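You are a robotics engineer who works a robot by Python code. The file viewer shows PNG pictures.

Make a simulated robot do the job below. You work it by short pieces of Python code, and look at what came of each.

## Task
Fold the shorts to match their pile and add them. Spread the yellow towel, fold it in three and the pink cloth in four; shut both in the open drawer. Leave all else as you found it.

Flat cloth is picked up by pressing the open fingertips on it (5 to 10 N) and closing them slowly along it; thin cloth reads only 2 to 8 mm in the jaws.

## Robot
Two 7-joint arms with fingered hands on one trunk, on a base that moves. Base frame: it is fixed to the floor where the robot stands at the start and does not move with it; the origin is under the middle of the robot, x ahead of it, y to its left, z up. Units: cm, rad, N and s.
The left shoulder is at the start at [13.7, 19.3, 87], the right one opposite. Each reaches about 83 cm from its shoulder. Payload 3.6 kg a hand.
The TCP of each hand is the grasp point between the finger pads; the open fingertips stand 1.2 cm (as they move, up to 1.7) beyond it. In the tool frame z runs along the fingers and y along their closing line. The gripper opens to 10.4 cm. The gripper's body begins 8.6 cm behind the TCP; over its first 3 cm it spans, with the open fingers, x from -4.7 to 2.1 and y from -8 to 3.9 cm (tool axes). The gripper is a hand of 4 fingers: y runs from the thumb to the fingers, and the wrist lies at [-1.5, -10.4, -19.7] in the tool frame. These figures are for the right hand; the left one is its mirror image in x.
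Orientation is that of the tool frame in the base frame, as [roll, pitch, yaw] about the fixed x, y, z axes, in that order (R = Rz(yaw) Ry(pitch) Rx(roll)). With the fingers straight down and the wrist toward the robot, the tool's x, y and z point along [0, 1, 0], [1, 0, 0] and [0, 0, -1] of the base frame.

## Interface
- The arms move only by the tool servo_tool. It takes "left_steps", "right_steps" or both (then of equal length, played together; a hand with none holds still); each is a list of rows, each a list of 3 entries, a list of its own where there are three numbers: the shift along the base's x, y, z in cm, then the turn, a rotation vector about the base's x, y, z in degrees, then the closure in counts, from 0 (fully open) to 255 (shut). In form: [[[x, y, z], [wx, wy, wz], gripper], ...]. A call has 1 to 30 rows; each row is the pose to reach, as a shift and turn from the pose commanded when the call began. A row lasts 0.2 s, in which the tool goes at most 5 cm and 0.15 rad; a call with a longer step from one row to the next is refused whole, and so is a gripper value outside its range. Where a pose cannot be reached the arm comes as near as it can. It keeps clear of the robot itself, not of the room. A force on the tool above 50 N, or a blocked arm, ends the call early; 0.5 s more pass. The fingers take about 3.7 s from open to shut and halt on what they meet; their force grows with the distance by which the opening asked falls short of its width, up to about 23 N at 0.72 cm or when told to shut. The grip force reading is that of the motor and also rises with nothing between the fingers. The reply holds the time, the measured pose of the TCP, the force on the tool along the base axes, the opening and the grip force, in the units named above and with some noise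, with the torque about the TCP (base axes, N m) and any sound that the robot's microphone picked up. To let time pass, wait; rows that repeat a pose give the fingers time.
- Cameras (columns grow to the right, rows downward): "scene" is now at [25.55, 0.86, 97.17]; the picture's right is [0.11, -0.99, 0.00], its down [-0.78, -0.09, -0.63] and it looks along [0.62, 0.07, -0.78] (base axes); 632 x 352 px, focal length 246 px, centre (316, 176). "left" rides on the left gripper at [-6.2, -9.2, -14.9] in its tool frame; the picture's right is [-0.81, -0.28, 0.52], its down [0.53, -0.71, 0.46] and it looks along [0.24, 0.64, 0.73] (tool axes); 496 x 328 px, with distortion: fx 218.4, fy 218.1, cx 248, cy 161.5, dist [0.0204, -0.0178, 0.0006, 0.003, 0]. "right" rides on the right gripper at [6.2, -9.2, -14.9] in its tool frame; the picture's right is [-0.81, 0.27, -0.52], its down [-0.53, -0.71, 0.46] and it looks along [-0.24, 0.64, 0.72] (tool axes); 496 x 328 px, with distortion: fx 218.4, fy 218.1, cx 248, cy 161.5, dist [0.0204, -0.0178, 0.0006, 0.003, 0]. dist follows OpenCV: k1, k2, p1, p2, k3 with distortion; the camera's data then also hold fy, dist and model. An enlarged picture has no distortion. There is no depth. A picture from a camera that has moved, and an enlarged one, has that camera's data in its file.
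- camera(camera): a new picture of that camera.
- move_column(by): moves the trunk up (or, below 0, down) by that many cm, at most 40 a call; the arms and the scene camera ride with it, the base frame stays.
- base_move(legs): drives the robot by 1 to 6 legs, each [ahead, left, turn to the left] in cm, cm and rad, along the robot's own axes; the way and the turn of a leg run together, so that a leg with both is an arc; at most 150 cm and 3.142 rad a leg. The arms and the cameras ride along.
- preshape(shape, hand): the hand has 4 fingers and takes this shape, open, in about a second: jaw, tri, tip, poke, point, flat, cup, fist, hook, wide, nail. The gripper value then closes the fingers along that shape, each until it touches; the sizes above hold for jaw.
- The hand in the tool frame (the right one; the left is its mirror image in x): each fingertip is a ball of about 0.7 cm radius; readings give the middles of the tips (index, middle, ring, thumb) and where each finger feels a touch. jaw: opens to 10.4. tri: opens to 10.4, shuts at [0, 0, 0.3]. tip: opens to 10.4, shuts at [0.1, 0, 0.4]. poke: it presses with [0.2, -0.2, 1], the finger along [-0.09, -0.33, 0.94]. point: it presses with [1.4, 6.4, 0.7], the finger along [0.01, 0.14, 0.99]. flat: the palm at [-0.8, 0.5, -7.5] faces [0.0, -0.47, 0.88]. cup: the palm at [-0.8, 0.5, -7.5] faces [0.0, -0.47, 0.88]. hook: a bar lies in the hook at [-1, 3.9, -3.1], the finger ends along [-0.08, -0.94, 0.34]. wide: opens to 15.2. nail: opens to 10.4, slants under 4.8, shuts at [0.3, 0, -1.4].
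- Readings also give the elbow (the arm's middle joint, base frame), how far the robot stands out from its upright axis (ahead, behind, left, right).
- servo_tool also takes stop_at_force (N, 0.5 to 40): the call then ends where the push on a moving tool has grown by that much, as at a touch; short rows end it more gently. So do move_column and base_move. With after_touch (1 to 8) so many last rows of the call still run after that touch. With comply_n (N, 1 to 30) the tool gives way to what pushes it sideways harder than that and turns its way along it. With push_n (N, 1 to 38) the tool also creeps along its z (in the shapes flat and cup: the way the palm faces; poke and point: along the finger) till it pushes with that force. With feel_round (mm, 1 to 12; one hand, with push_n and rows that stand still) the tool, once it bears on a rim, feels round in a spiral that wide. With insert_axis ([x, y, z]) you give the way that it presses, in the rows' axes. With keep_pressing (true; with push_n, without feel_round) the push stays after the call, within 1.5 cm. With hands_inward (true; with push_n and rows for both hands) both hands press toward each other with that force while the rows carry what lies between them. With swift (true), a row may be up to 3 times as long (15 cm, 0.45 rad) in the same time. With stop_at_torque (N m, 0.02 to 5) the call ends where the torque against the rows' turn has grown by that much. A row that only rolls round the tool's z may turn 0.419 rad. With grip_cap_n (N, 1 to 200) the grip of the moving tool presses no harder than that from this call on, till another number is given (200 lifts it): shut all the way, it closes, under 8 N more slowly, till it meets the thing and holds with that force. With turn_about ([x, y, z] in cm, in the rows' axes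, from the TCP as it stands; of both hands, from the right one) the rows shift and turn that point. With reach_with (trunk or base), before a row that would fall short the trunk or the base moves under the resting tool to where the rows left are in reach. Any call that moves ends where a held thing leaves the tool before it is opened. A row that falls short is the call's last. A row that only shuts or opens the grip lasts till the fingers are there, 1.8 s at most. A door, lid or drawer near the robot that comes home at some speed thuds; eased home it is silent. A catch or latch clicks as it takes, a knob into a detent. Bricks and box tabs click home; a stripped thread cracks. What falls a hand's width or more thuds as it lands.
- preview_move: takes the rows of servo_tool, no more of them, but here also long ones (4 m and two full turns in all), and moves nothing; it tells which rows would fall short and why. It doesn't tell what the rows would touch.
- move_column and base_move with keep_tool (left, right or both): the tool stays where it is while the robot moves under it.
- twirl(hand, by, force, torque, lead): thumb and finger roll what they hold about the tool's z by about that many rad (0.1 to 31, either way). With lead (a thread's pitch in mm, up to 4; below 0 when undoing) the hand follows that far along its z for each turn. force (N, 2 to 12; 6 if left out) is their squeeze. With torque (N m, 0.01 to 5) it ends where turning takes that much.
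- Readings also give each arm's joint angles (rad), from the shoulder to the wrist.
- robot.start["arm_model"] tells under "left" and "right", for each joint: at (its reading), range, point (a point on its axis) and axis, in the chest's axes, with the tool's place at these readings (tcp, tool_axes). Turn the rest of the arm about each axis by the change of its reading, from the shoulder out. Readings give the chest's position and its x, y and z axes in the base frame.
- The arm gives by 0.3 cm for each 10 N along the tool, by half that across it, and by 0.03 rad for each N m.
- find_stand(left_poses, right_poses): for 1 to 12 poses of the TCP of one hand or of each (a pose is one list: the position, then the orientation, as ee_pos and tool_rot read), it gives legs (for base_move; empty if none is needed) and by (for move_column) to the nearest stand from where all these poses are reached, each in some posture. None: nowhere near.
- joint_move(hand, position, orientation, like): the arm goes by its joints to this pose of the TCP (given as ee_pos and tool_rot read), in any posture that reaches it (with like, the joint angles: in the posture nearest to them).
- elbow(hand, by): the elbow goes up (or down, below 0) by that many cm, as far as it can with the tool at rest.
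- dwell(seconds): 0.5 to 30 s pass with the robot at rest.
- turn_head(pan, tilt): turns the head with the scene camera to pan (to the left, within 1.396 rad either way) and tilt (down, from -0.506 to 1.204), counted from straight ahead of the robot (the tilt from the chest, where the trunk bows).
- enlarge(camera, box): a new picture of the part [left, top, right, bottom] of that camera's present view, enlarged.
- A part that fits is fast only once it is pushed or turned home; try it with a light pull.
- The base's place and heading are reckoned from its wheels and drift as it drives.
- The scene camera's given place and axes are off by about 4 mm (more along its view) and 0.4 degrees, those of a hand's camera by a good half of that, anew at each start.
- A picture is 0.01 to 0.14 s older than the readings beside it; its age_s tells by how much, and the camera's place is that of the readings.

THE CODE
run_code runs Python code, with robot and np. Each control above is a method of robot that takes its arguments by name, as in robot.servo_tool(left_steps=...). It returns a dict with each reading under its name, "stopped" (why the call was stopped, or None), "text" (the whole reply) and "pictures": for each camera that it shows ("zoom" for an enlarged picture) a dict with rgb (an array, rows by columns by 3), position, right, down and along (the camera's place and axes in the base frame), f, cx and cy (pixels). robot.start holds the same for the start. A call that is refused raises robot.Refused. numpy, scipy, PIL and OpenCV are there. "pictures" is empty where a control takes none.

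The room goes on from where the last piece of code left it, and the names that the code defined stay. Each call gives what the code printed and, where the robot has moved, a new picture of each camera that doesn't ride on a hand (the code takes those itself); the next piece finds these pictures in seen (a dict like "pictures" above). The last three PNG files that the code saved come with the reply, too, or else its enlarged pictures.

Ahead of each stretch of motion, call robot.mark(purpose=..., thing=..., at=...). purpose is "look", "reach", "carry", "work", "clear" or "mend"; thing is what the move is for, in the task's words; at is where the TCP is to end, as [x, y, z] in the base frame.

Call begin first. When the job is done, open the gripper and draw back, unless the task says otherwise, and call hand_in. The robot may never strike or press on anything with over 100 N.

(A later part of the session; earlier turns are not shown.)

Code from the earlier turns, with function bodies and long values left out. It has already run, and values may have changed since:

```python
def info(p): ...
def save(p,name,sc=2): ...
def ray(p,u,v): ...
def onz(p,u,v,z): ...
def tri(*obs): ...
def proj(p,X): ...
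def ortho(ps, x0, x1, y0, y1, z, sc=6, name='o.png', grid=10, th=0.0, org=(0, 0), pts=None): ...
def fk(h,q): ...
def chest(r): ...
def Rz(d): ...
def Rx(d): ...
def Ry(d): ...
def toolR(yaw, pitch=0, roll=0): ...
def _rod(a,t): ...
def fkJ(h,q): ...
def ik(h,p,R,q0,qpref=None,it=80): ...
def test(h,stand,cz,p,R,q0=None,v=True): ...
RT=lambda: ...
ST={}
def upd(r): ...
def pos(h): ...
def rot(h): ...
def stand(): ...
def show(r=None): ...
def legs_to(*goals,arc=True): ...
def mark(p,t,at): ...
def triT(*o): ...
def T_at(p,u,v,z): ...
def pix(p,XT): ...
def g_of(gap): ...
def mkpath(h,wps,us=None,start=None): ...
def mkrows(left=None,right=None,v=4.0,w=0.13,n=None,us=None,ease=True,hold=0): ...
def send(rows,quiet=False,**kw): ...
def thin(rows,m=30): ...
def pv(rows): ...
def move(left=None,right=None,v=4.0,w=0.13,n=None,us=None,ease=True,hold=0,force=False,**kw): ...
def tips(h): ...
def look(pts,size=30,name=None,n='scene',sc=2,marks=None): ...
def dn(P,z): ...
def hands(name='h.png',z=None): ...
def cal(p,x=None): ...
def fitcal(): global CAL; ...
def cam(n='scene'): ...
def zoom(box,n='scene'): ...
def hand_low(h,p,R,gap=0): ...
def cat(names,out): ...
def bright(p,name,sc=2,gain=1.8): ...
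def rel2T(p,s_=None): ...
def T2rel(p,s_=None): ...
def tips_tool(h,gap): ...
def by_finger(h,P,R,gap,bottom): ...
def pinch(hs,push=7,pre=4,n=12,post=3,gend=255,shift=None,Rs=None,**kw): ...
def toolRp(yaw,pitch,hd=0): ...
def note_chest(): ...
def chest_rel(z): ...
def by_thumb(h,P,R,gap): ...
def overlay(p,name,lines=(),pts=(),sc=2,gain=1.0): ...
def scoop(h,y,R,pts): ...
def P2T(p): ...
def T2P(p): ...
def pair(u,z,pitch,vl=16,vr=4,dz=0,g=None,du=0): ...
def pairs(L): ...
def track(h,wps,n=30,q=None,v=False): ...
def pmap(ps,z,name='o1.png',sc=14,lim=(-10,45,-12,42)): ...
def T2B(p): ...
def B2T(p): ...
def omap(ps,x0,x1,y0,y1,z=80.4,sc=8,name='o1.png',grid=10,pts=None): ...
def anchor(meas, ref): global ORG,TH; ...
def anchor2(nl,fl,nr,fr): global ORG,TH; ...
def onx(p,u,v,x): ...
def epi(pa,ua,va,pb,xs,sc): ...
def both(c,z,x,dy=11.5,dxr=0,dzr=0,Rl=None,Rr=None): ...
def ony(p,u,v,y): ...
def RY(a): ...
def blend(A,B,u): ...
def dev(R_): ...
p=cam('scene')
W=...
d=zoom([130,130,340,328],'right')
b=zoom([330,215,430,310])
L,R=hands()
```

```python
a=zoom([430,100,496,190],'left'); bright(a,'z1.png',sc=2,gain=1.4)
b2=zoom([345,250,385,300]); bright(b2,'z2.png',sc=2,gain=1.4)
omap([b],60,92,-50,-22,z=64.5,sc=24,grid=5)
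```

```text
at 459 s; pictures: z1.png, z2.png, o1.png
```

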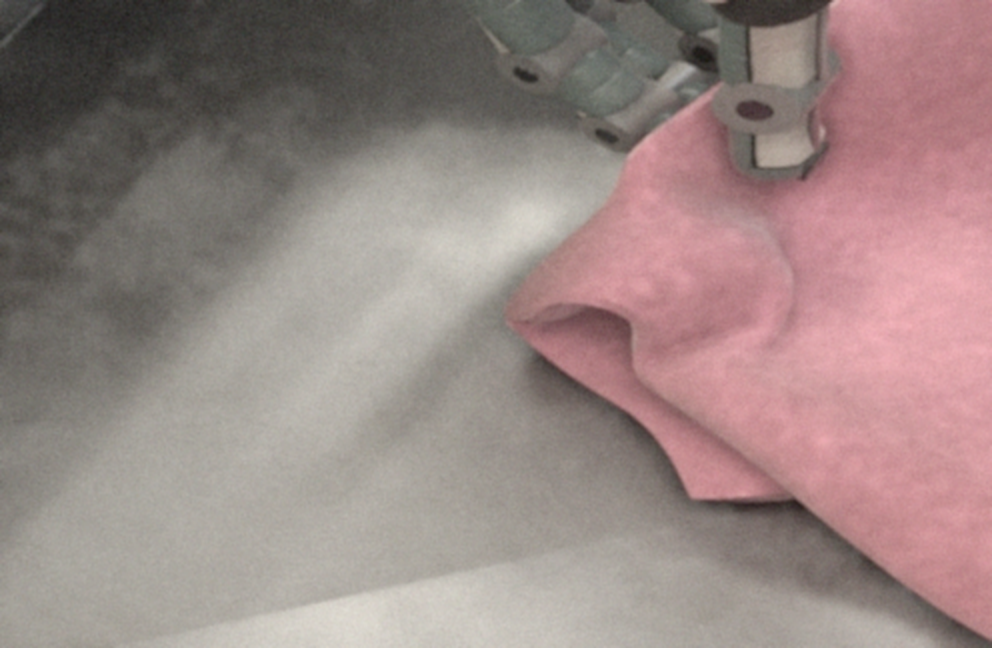

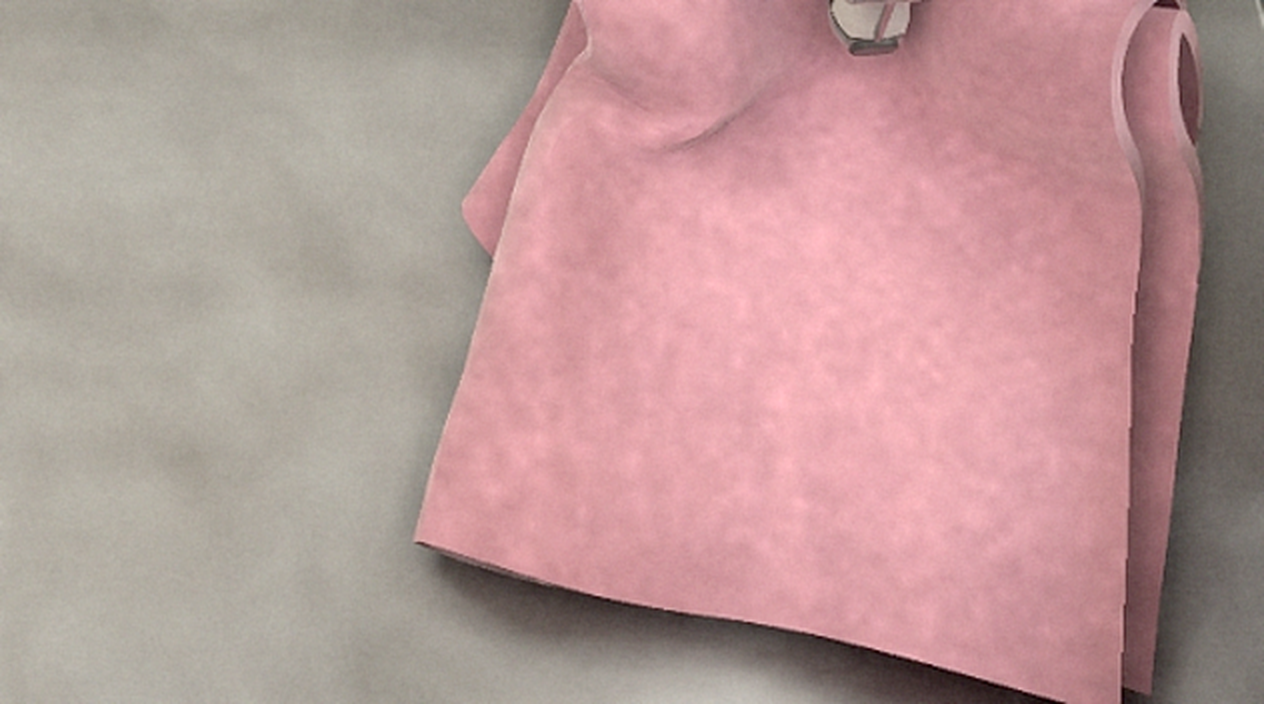

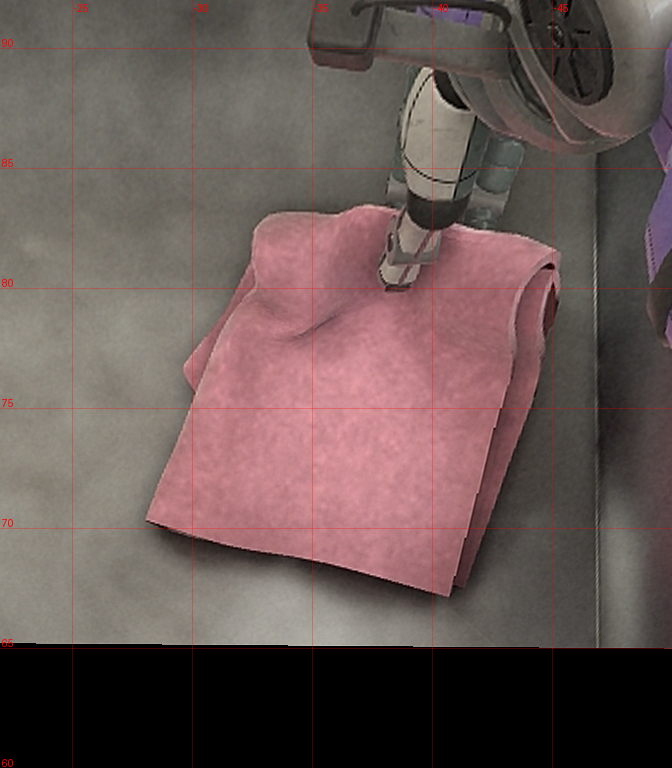

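```python
mark('mend','pink cloth',(82.5,-38,65.8))
RR=toolR(-9,-14); g=g_of(6.0)
r=move(right=[((81.6,-37.9,67.2),toolR(-9,-18),g_of(2.8)),((82.6,-37.7,67.0),RR,g),((82.6,-37.7,66.8),RR,g)],us=[0.4,0.85,1],n=11,ease=False)
print(tips('right').round(1))
d=zoom([130,130,340,328],'right'); bright(d,'z1.png',sc=2,gain=1.3)
b=zoom([330,215,430,310]); bright(b,'z2.png',sc=2,gain=1.3)
a=zoom([430,90,496,190],'left'); bright(a,'z3.png',sc=2,gain=1.4)
```

```text
11 rows: every row is in reach
stopped: None | t 461.3
left T [75.7  2.  97. ] F [0.  0.4 0. ] gap 3.99 grip 0.0 elb [ 42.  30. 114.] q [ 0.31  1.31 -0.18  2.46  0.63 -0.86  0.76]
right T [ 82.6 -37.7  66.9] F [-0.1 -0.2 -0.7] gap 5.77 grip 0.1 elb [ 53. -51.  97.] q [ 0.81  0.47 -0.79  1.34  0.34 -1.08  0.8 ]
stand [ 34.1 -19.3  -0.6] chest z 123.11
  > right joints allow a turn about the tool's z of: [1.396, -1.396]
[[ 86.1 -37.7  65.6]
 [ 85.8 -39.3  65.7]
 [ 85.7 -41.1  65.9]
 [ 79.  -37.1  67.5]]
at 461 s; pictures: scene, z1.png, z2.png, z3.png
```

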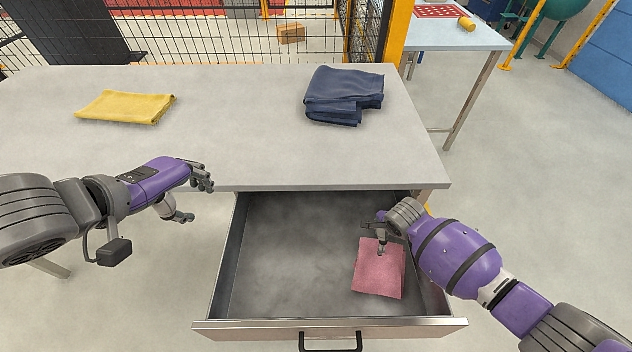

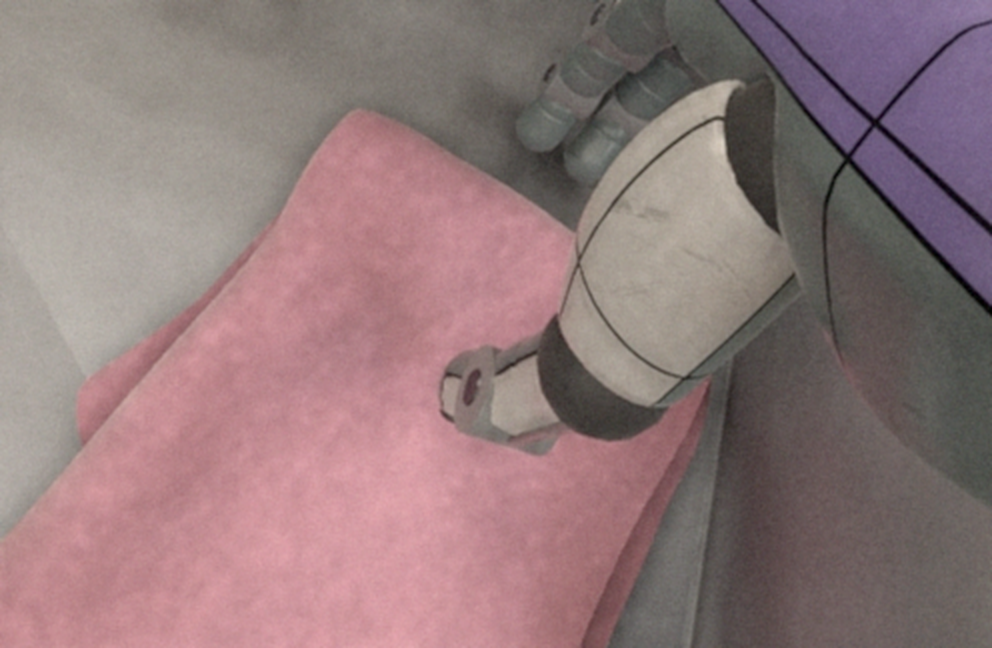

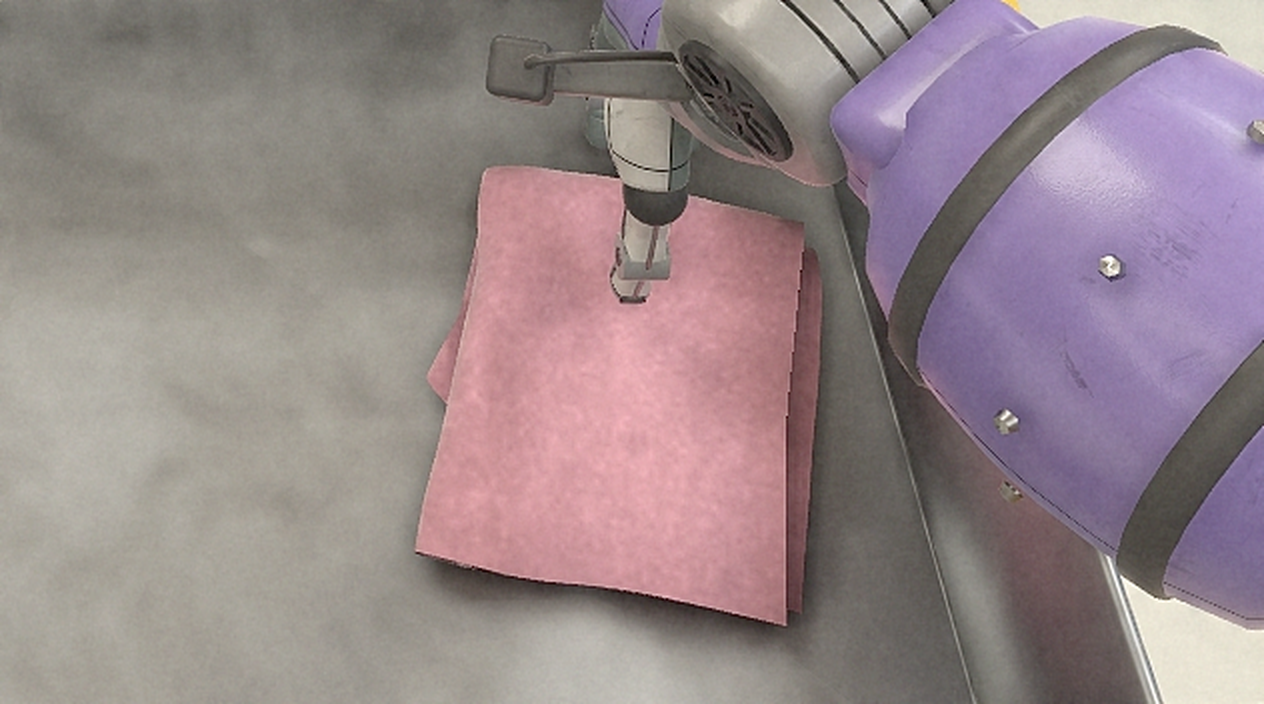

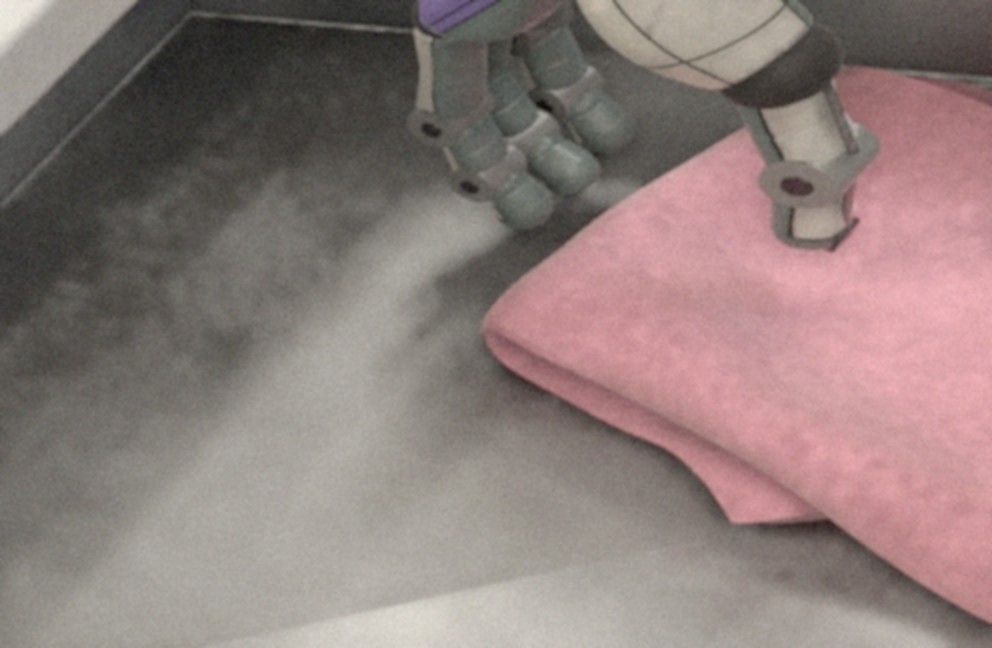

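```python
cl=triT((b,485/2,171/2),(d,352/2,112/2),(a,485/2,325/2)); print('crease left',cl)
lc=triT((b,428/2,380/2),(d,80/2,400/2),(a,733/2,522/2)); print('lower corner',lc)
L,R=hands()
bright(R,'R.png',sc=2,gain=1.4)
for z in (64.5,65.5,66.5): print(z,T_at(b,416/2,551/2,z).round(1),T_at(b,787/2,626/2,z).round(1),T_at(b,804/2,224/2,z).round(1))
e=zoom([355,270,415,305]); bright(e,'z1.png',sc=2,gain=1.8)
```

```text
crease left (array([ 84.2, -32.4,  66. ]), [0.08, 0.14, 0.21])
lower corner (array([ 76.6, -29.5,  64.1]), [0.14, 0.28, 0.4])
64.5 [ 70.1 -28.4  64.5] [ 67.5 -41.1  64.5] [ 82.5 -45.3  64.5]
65.5 [ 69.8 -28.2  65.5] [ 67.2 -40.8  65.5] [ 82.  -44.9  65.5]
66.5 [ 69.5 -28.1  66.5] [ 67.  -40.5  66.5] [ 81.5 -44.5  66.5]
at 461 s; pictures: h.png, R.png, z1.png
```

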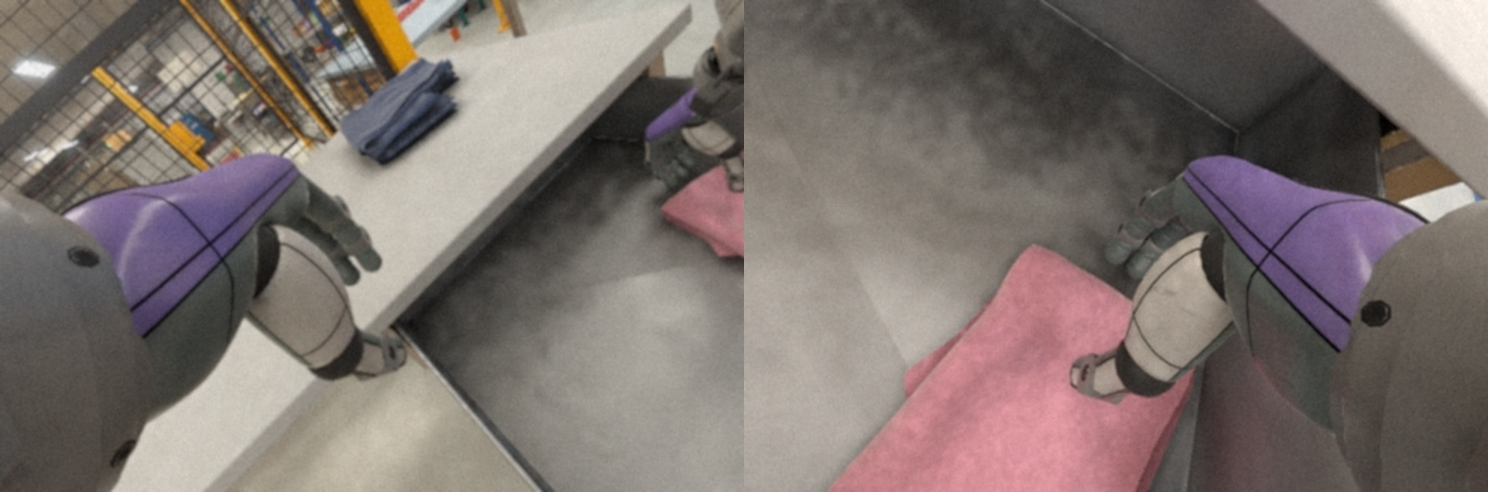

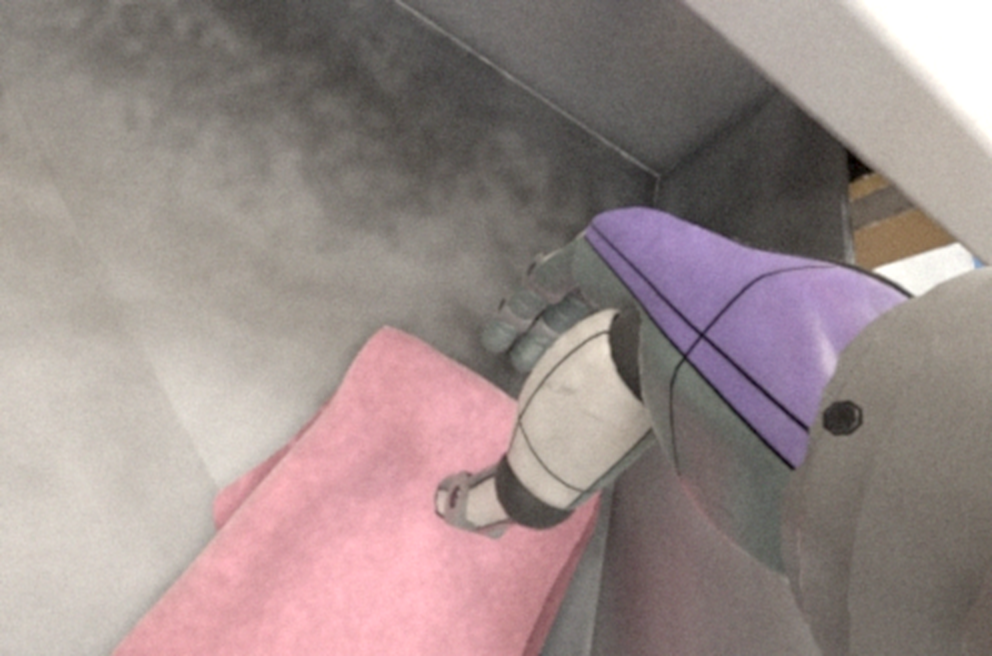

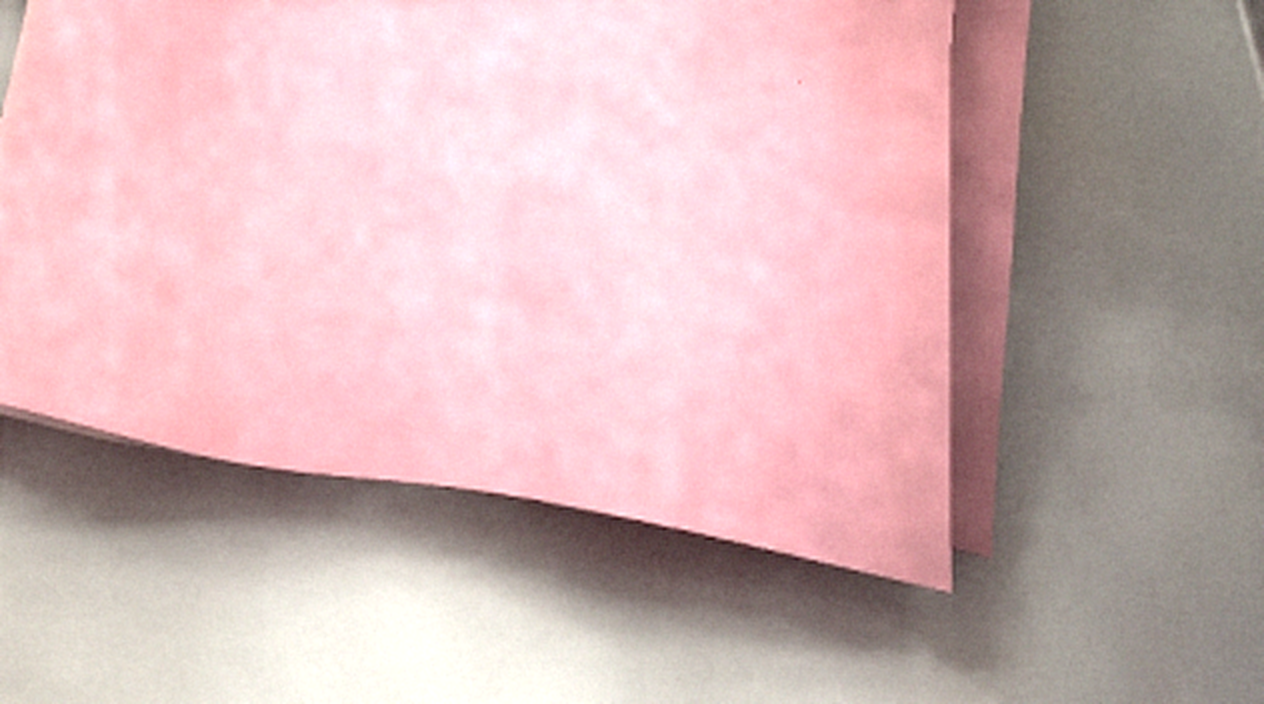

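```python
RR=toolR(-11,-13); gp=5.7
r=move(right=[((81.7,-37.4,66.3),RR,g_of(gp)),((81.7,-37.4,64.9),RR,g_of(gp))],n=5,ease=False,stop_at_force=2.5)
print(tips('right').round(1),ST.get('right_touch'))
d=zoom([130,130,340,328],'right'); bright(d,'z1.png',sc=2,gain=1.3)
a=zoom([430,90,496,190],'left'); bright(a,'z3.png',sc=2,gain=1.4)
```

```text
5 rows: every row is in reach
stopped: stopped in row 5 (right hand): the force on the tool changed by as much as was asked; the commanded pose now lies on the row's line, as far along as the tool got | t 463.0
left T [75.7  2.  97. ] F [-0.2  0.6 -0.1] gap 3.99 grip 0.0 elb [ 42.  30. 114.] q [ 0.31  1.31 -0.18  2.46  0.63 -0.86  0.76]
right T [ 81.7 -37.3  65.4] F [0.3 0.1 1.8] gap 5.92 grip 0.1 elb [ 51. -51.  96.] q [ 0.76  0.45 -0.78  1.33  0.26 -1.03  0.86]
stand [ 34.1 -19.3  -0.6] chest z 123.12
  > right_touch: [[0.96, 3.8, 1.23], -, -, -]
  > right joints allow a turn about the tool's z of: [1.396, -1.396]
  > stopped in row 5 (right hand): the force on the tool changed by as much as was asked; the commanded pose now lies on the row's line, as far along as the tool got
[[ 85.2 -37.3  64.2]
 [ 85.  -39.   64.2]
 [ 84.7 -40.7  64.5]
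 [ 78.1 -36.6  65.9]] [[0.96, 3.8, 1.23], None, None, None]
at 463 s; pictures: scene, z1.png, z3.png
```

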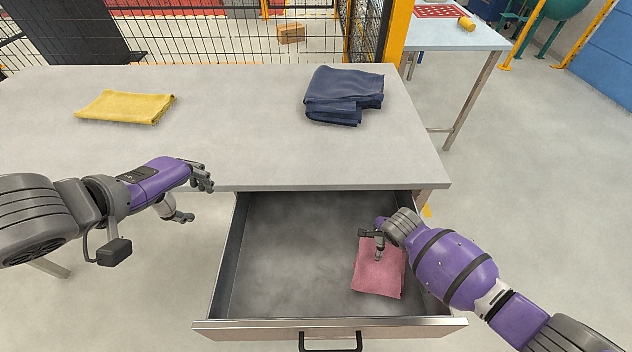

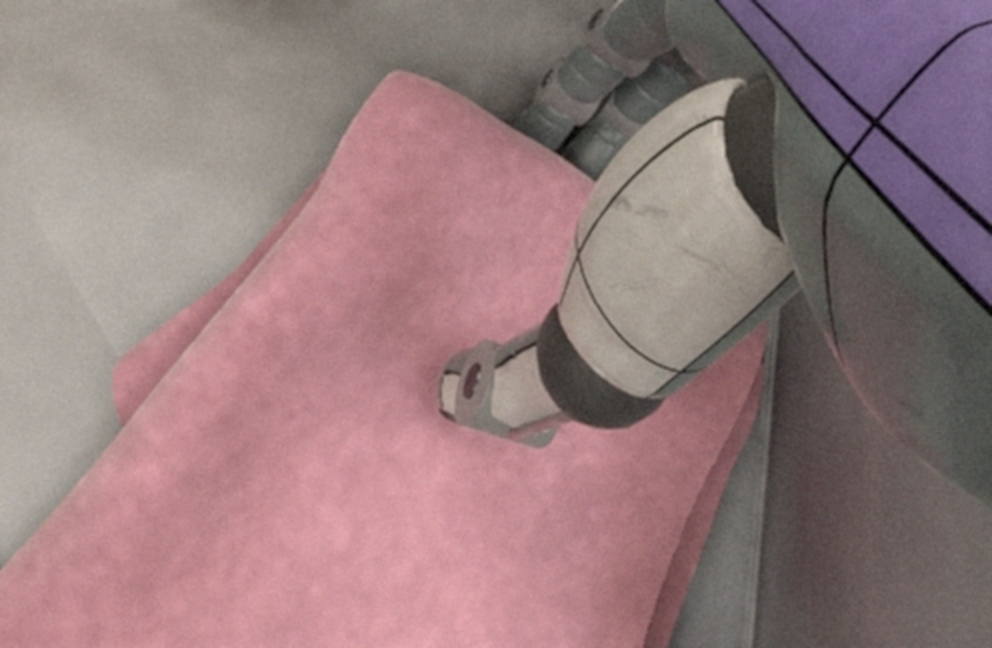

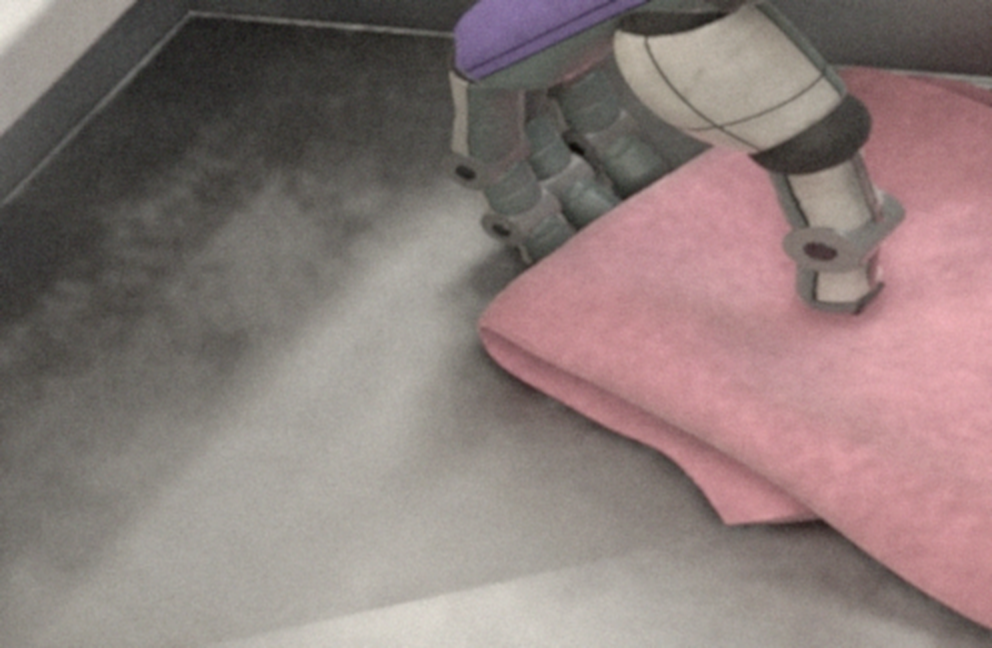

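```python
r=pinch(['right'],push=4,pre=1,n=12,post=3,shift={'right':(-2.0,0.4,0)},Rs={'right':toolR(-11,-20)},grip_cap_n=14)
print(ST['right_fingertips'],tips('right').round(1))
d=zoom([130,130,340,328],'right'); bright(d,'z1.png',sc=2,gain=1.3)
b=zoom([330,215,430,310]); bright(b,'z2.png',sc=2,gain=1.3)
a=zoom([430,90,496,190],'left'); bright(a,'z3.png',sc=2,gain=1.4)
```

```text
stopped: None | t 466.4
left T [75.7  2.  97. ] F [-0.1  0.3  0. ] gap 3.99 grip 0.2 elb [ 42.  30. 114.] q [ 0.31  1.31 -0.18  2.46  0.63 -0.86  0.76]
right T [ 79.7 -37.   65.3] F [ 1.2 -0.2  4. ] gap 1.5 grip 13.7 elb [ 52. -51.  96.] q [ 0.78  0.44 -0.78  1.32  0.37 -1.13  0.8 ]
stand [ 34.1 -19.3  -0.6] chest z 123.12
  > left_mean force: [-0.23, 0.36, -0.08]
  > right_mean force: [1.03, 0.32, 3.64]
  > right joints allow a turn about the tool's z of: [1.396, -1.396]
[[0.49, 1.28, 0.35], [-1.1, 1.18, 0.33], [-2.81, 0.83, -0.05], [0.19, -1.02, 0.1]] [[ 80.9 -36.7  64.5]
 [ 80.5 -38.2  64.6]
 [ 79.9 -39.9  65.1]
 [ 78.8 -36.6  65.5]]
at 466 s; pictures: scene, z1.png, z2.png, z3.png
```

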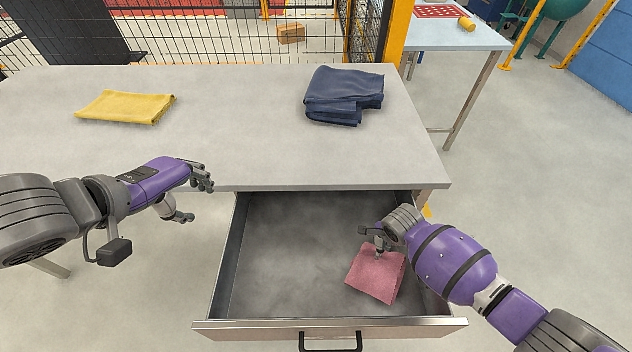

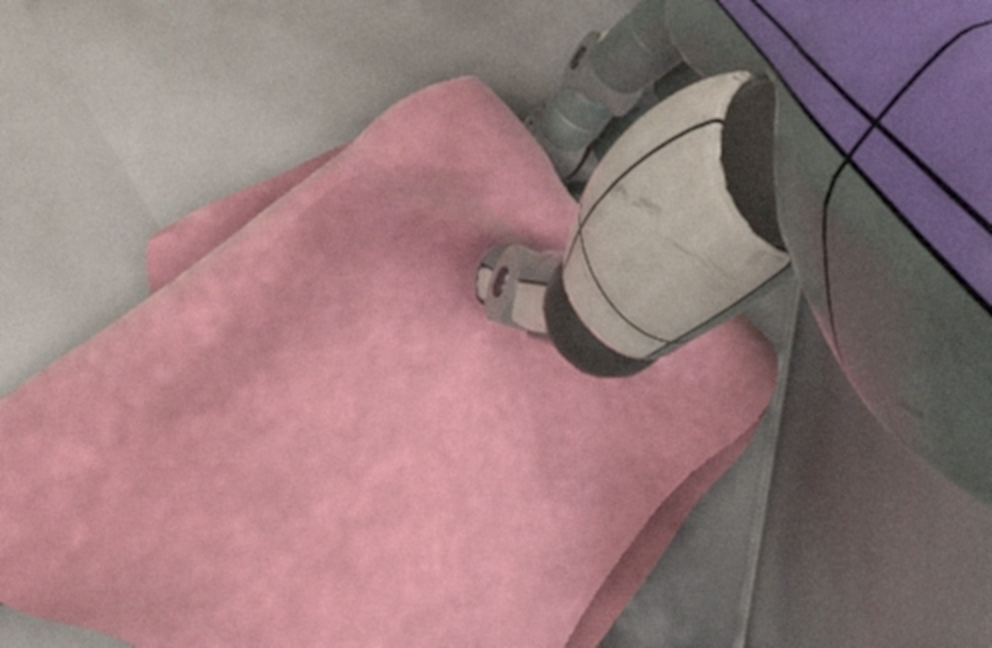

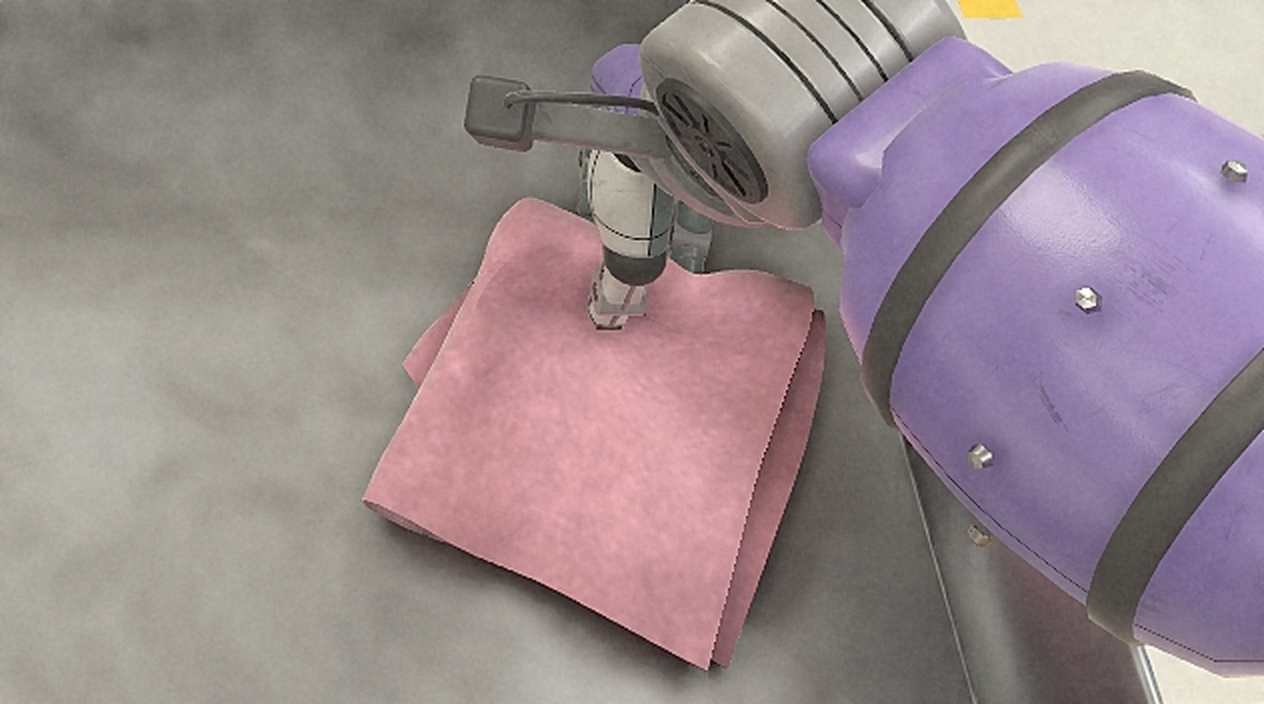

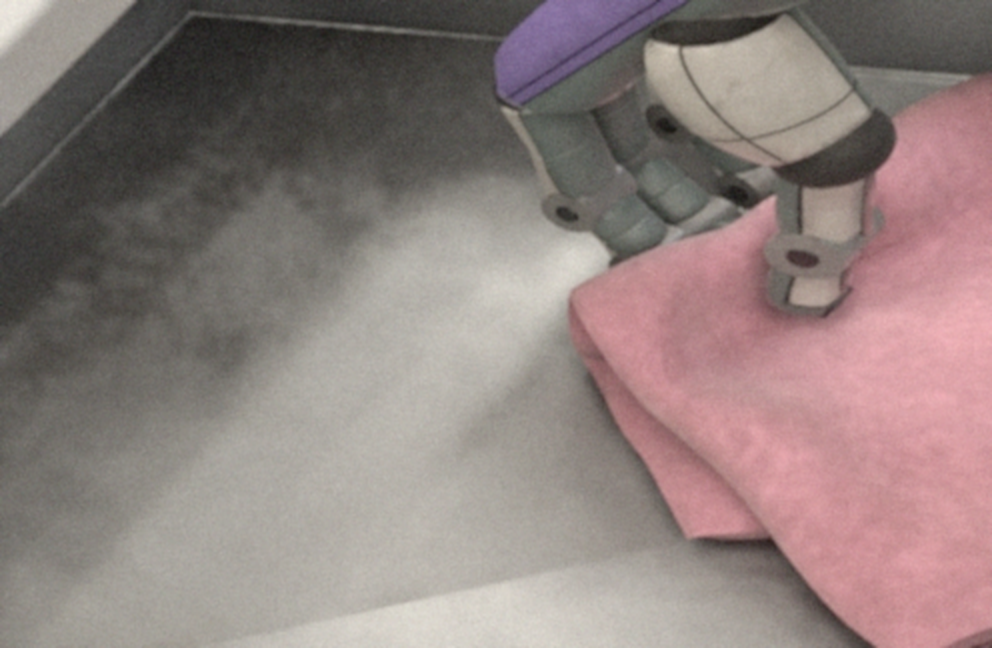

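```python
mark('mend','pink cloth',(79,-22,81))
r=move(right=[((77.5,-36,71),toolR(-8,-14),255),((76,-33,78.5),toolR(5,-4),255),((77,-27,81),toolR(45,0),255),((79,-22,81),toolR(88,0),255)],us=[0.2,0.4,0.7,1],n=24)
p=cam('scene'); save(p,'s.png')
L,R=hands()
```

```text
24 rows: every row is in reach
stopped: None | t 471.7
left T [75.7  2.  97. ] F [-0.2  0.5 -0.1] gap 3.99 grip 0.1 elb [ 42.  30. 114.] q [ 0.31  1.31 -0.18  2.46  0.63 -0.86  0.76]
right T [ 78.9 -22.   80.8] F [ 0.6 -0.3  0. ] gap 1.05 grip 13.5 elb [ 60. -53. 103.] q [ 1.18  0.55 -1.13  1.57  1.36 -1.04 -0.79]
stand [ 34.1 -19.3  -0.6] chest z 123.13
  > right joints allow a turn about the tool's z of: [2.793, -2.443]
at 473 s; pictures: scene, s.png, h.png
```

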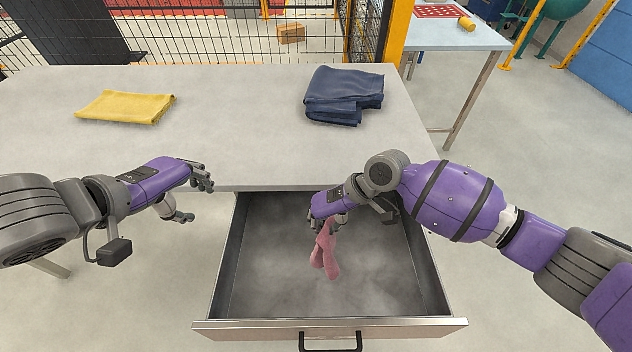

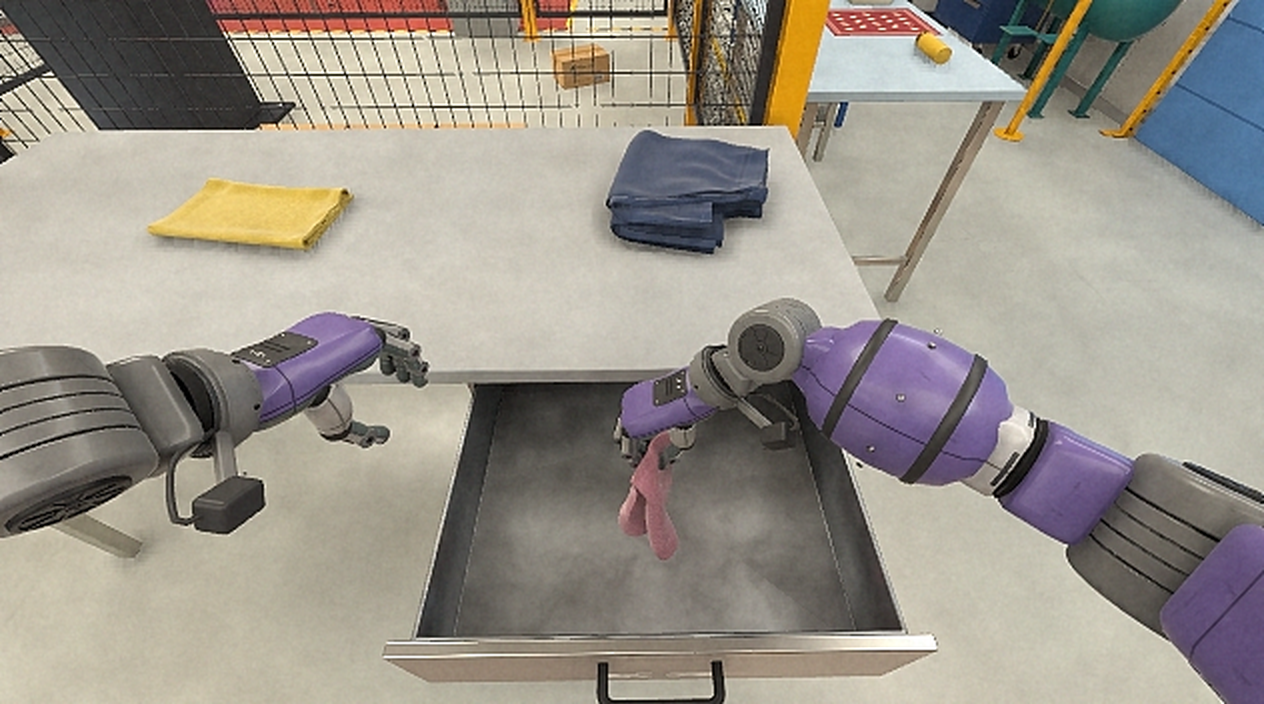

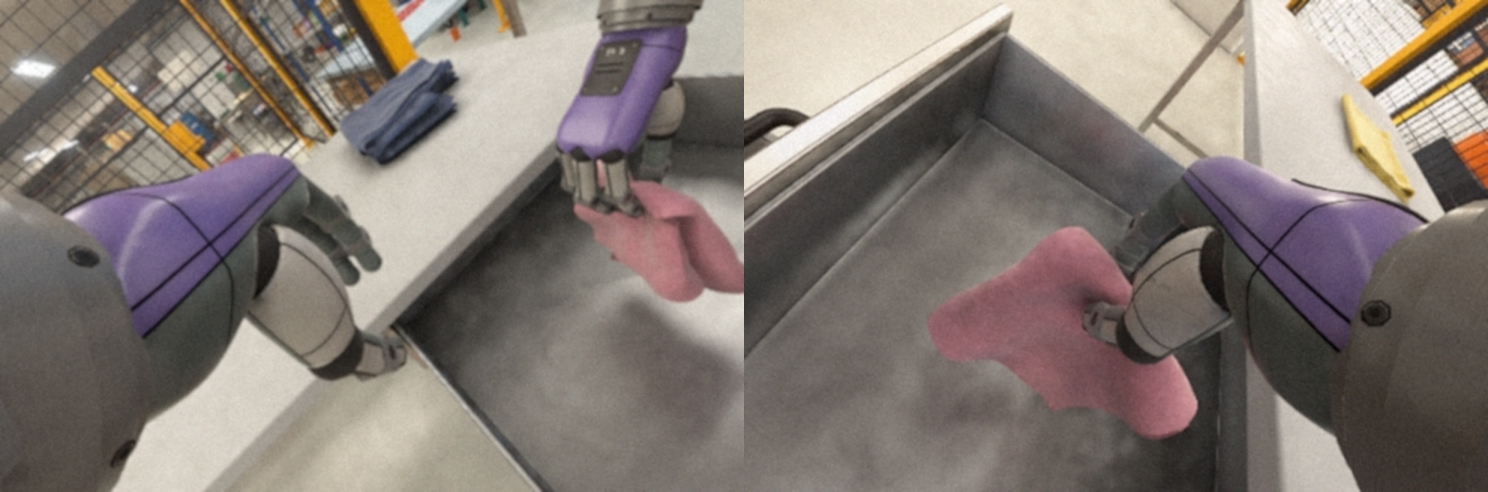

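```python
b=zoom([285,205,365,290]); bright(b,'z1.png',sc=2,gain=1.4)
a=zoom([370,100,496,215],'left'); bright(a,'z2.png',sc=2,gain=1.4)
d=zoom([110,135,320,310],'right'); bright(d,'z3.png',sc=2,gain=1.4)
```

```text
at 473 s; pictures: z1.png, z2.png, z3.png
```

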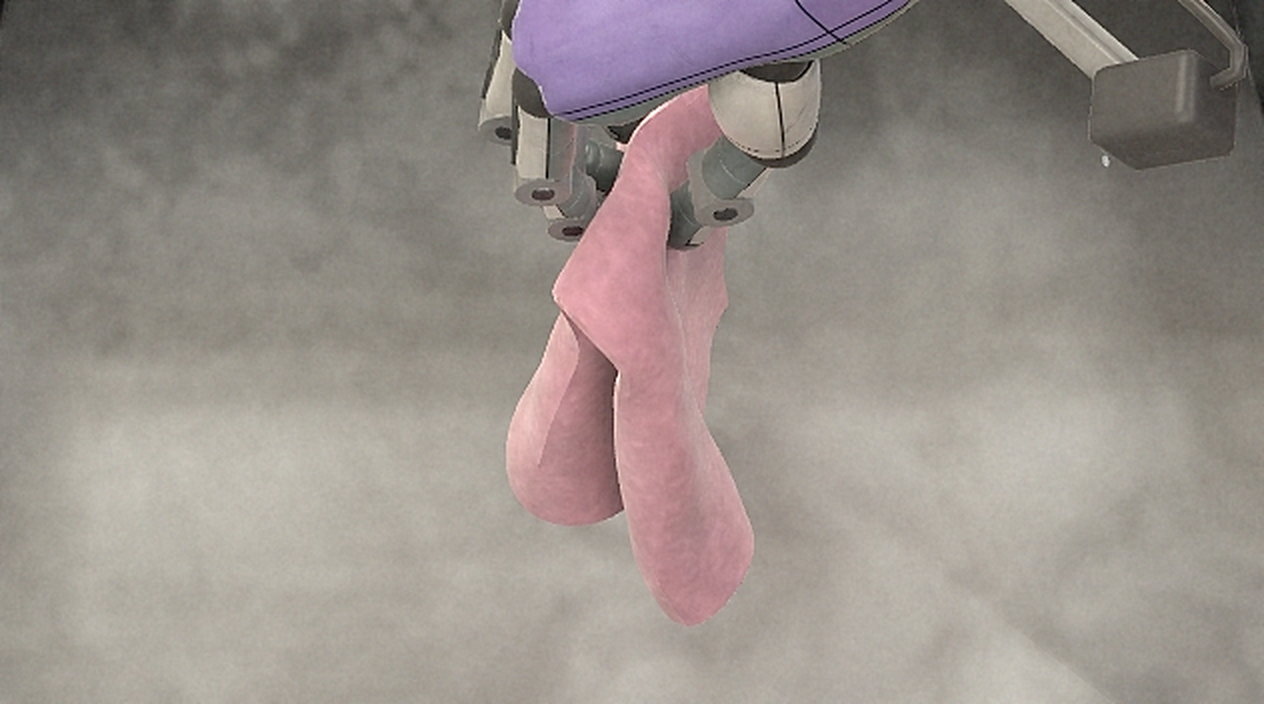

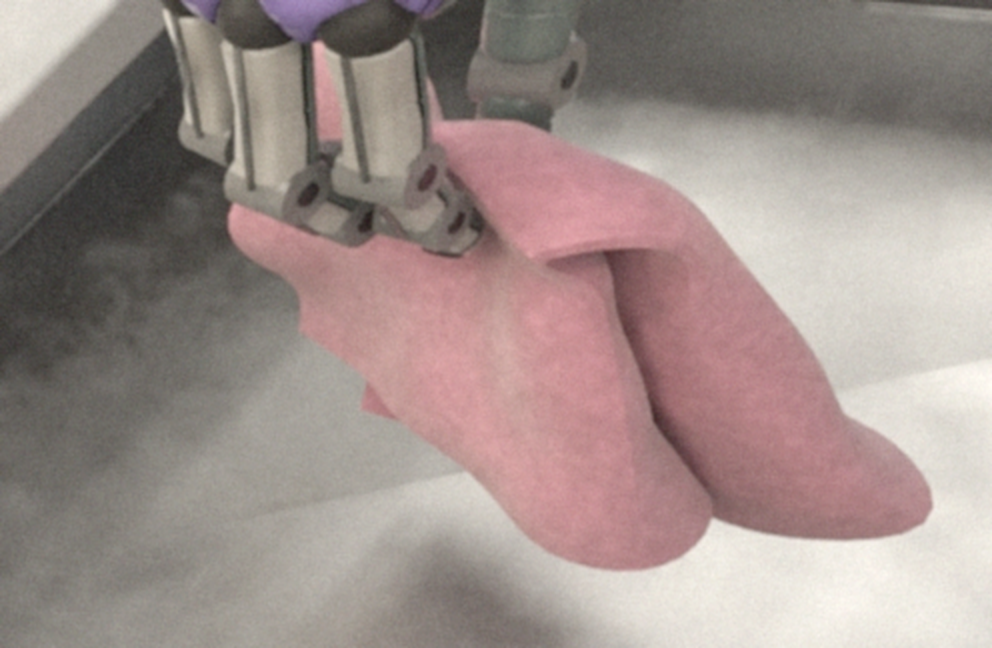

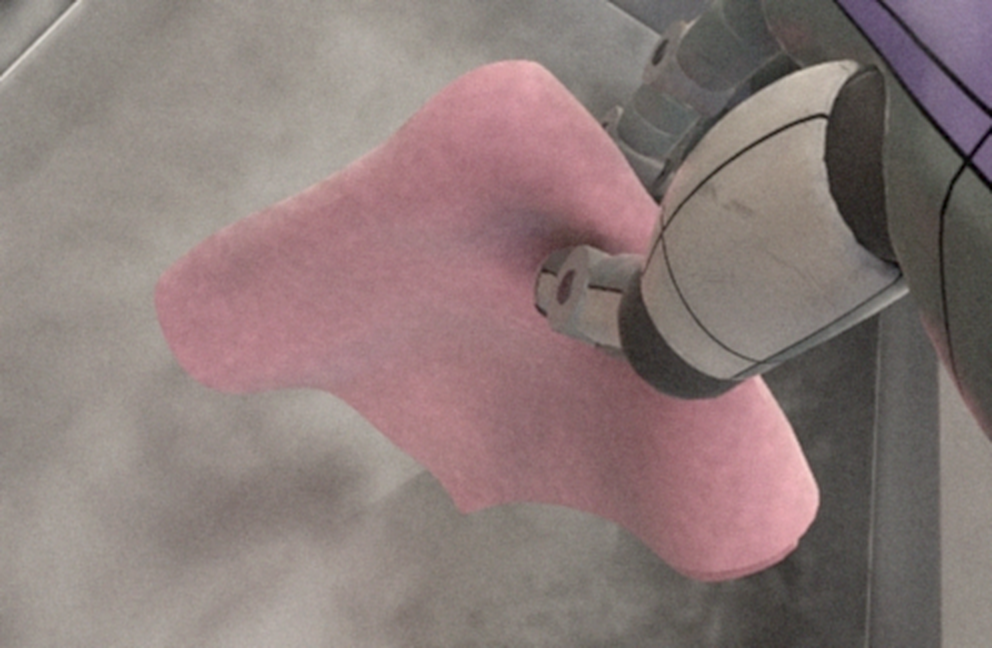

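```python
P=pos('right')
for k,o in {'thumb leaf near end':((b,690,625),(a,930,505),(d,157,295)),'finger leaf near end':((b,560,523),(a,640,568)),'apex':((b,555,295),(a,530,258)),'thumb far corner':((d,465,512),(a,363,408),(b,728,310))}.items():
    X,res=triT(*[(p_,u/2,v/2) for p_,u,v in o]); print(k,X,res,np.linalg.norm(X-P).round(1))
def ony(p,u,v,y):
    A=T_at(p,u,v,70.); B=T_at(p,u,v,80.); t=(y-A[1])/(B[1]-A[1]); return A+(B-A)*t
for y in (-20,-21,-22,-23): print(y,ony(a,150,165,y).round(1),ony(a,182,204,y).round(1))
```

```text
thumb leaf near end [ 70.7 -23.5  70.2] [0.4, 0.3, 0.29] 13.5
finger leaf near end [ 74.2 -19.2  69.8] [0.32, 0.32] 12.3
apex [ 75.7 -19.1  81.9] [0.18, 0.18] 4.4
thumb far corner [ 84.6 -24.7  63.4] [0.97, 1.54, 0.99] 18.5
-20 [ 83.3 -20.   74.5] [ 81.9 -20.   71.3]
-21 [ 84.3 -21.   72.8] [ 82.9 -21.   69.5]
-22 [ 85.4 -22.   71.2] [ 83.9 -22.   67.6]
-23 [ 86.4 -23.   69.5] [ 84.8 -23.   65.8]
at 473 s; pictures: none, as the robot has not moved
```

```python
print(triT((d,465/2,512/2),(a,363/2,408/2)))
W=[((80,-15,81.3),toolR(88,24),255),((81,-11,79.8),toolR(88,44),255),((81.3,-15,77.5),toolR(88,44),255),((81.6,-22,74.6),toolR(88,38),255),((82,-28,71.8),toolR(88,28),255)]
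for w in W: print((np.array(w[0])+w[1]@np.array([-1.5,-10.4,-19.7])).round(1),(np.array(w[0])+w[1]@np.array([6.2,-9.2,-14.9])).round(1))
mark('mend','pink cloth',(82,-38,66))
r=move(right=W,n=24)
b=zoom([285,205,385,290]); bright(b,'z1.png',sc=2,gain=1.4)
L,R=hands()
```

```text
(array([ 84.8, -24.1,  63.8]), [1.18, 1.18])
[ 80.9 -32.6  95.1] [ 73.3 -29.2  91.2]
[ 81.8 -32.2  86.7] [ 74.2 -27.7  84.1]
[ 82.1 -36.2  84.4] [ 74.5 -31.7  81.8]
[ 82.4 -42.4  83.7] [ 74.8 -38.2  80.7]
[ 82.9 -46.5  84.3] [ 75.3 -42.9  80.6]
24 rows: every row is in reach
stopped: None | t 477.9
left T [75.7  2.  97. ] F [-0.2  0.4 -0.1] gap 3.99 grip 0.0 elb [ 42.  30. 114.] q [ 0.31  1.31 -0.18  2.46  0.63 -0.86  0.76]
right T [ 82.  -28.   71.8] F [-0.1  0.4 -1.1] gap 1.01 grip 14.0 elb [ 58. -48.  99.] q [ 1.    0.36 -0.73  0.71  1.96 -1.23 -1.92]
stand [ 34.1 -19.3  -0.6] chest z 123.13
  > right joints allow a turn about the tool's z of: [0.873, -0.175]
at 478 s; pictures: scene, z1.png, h.png
```

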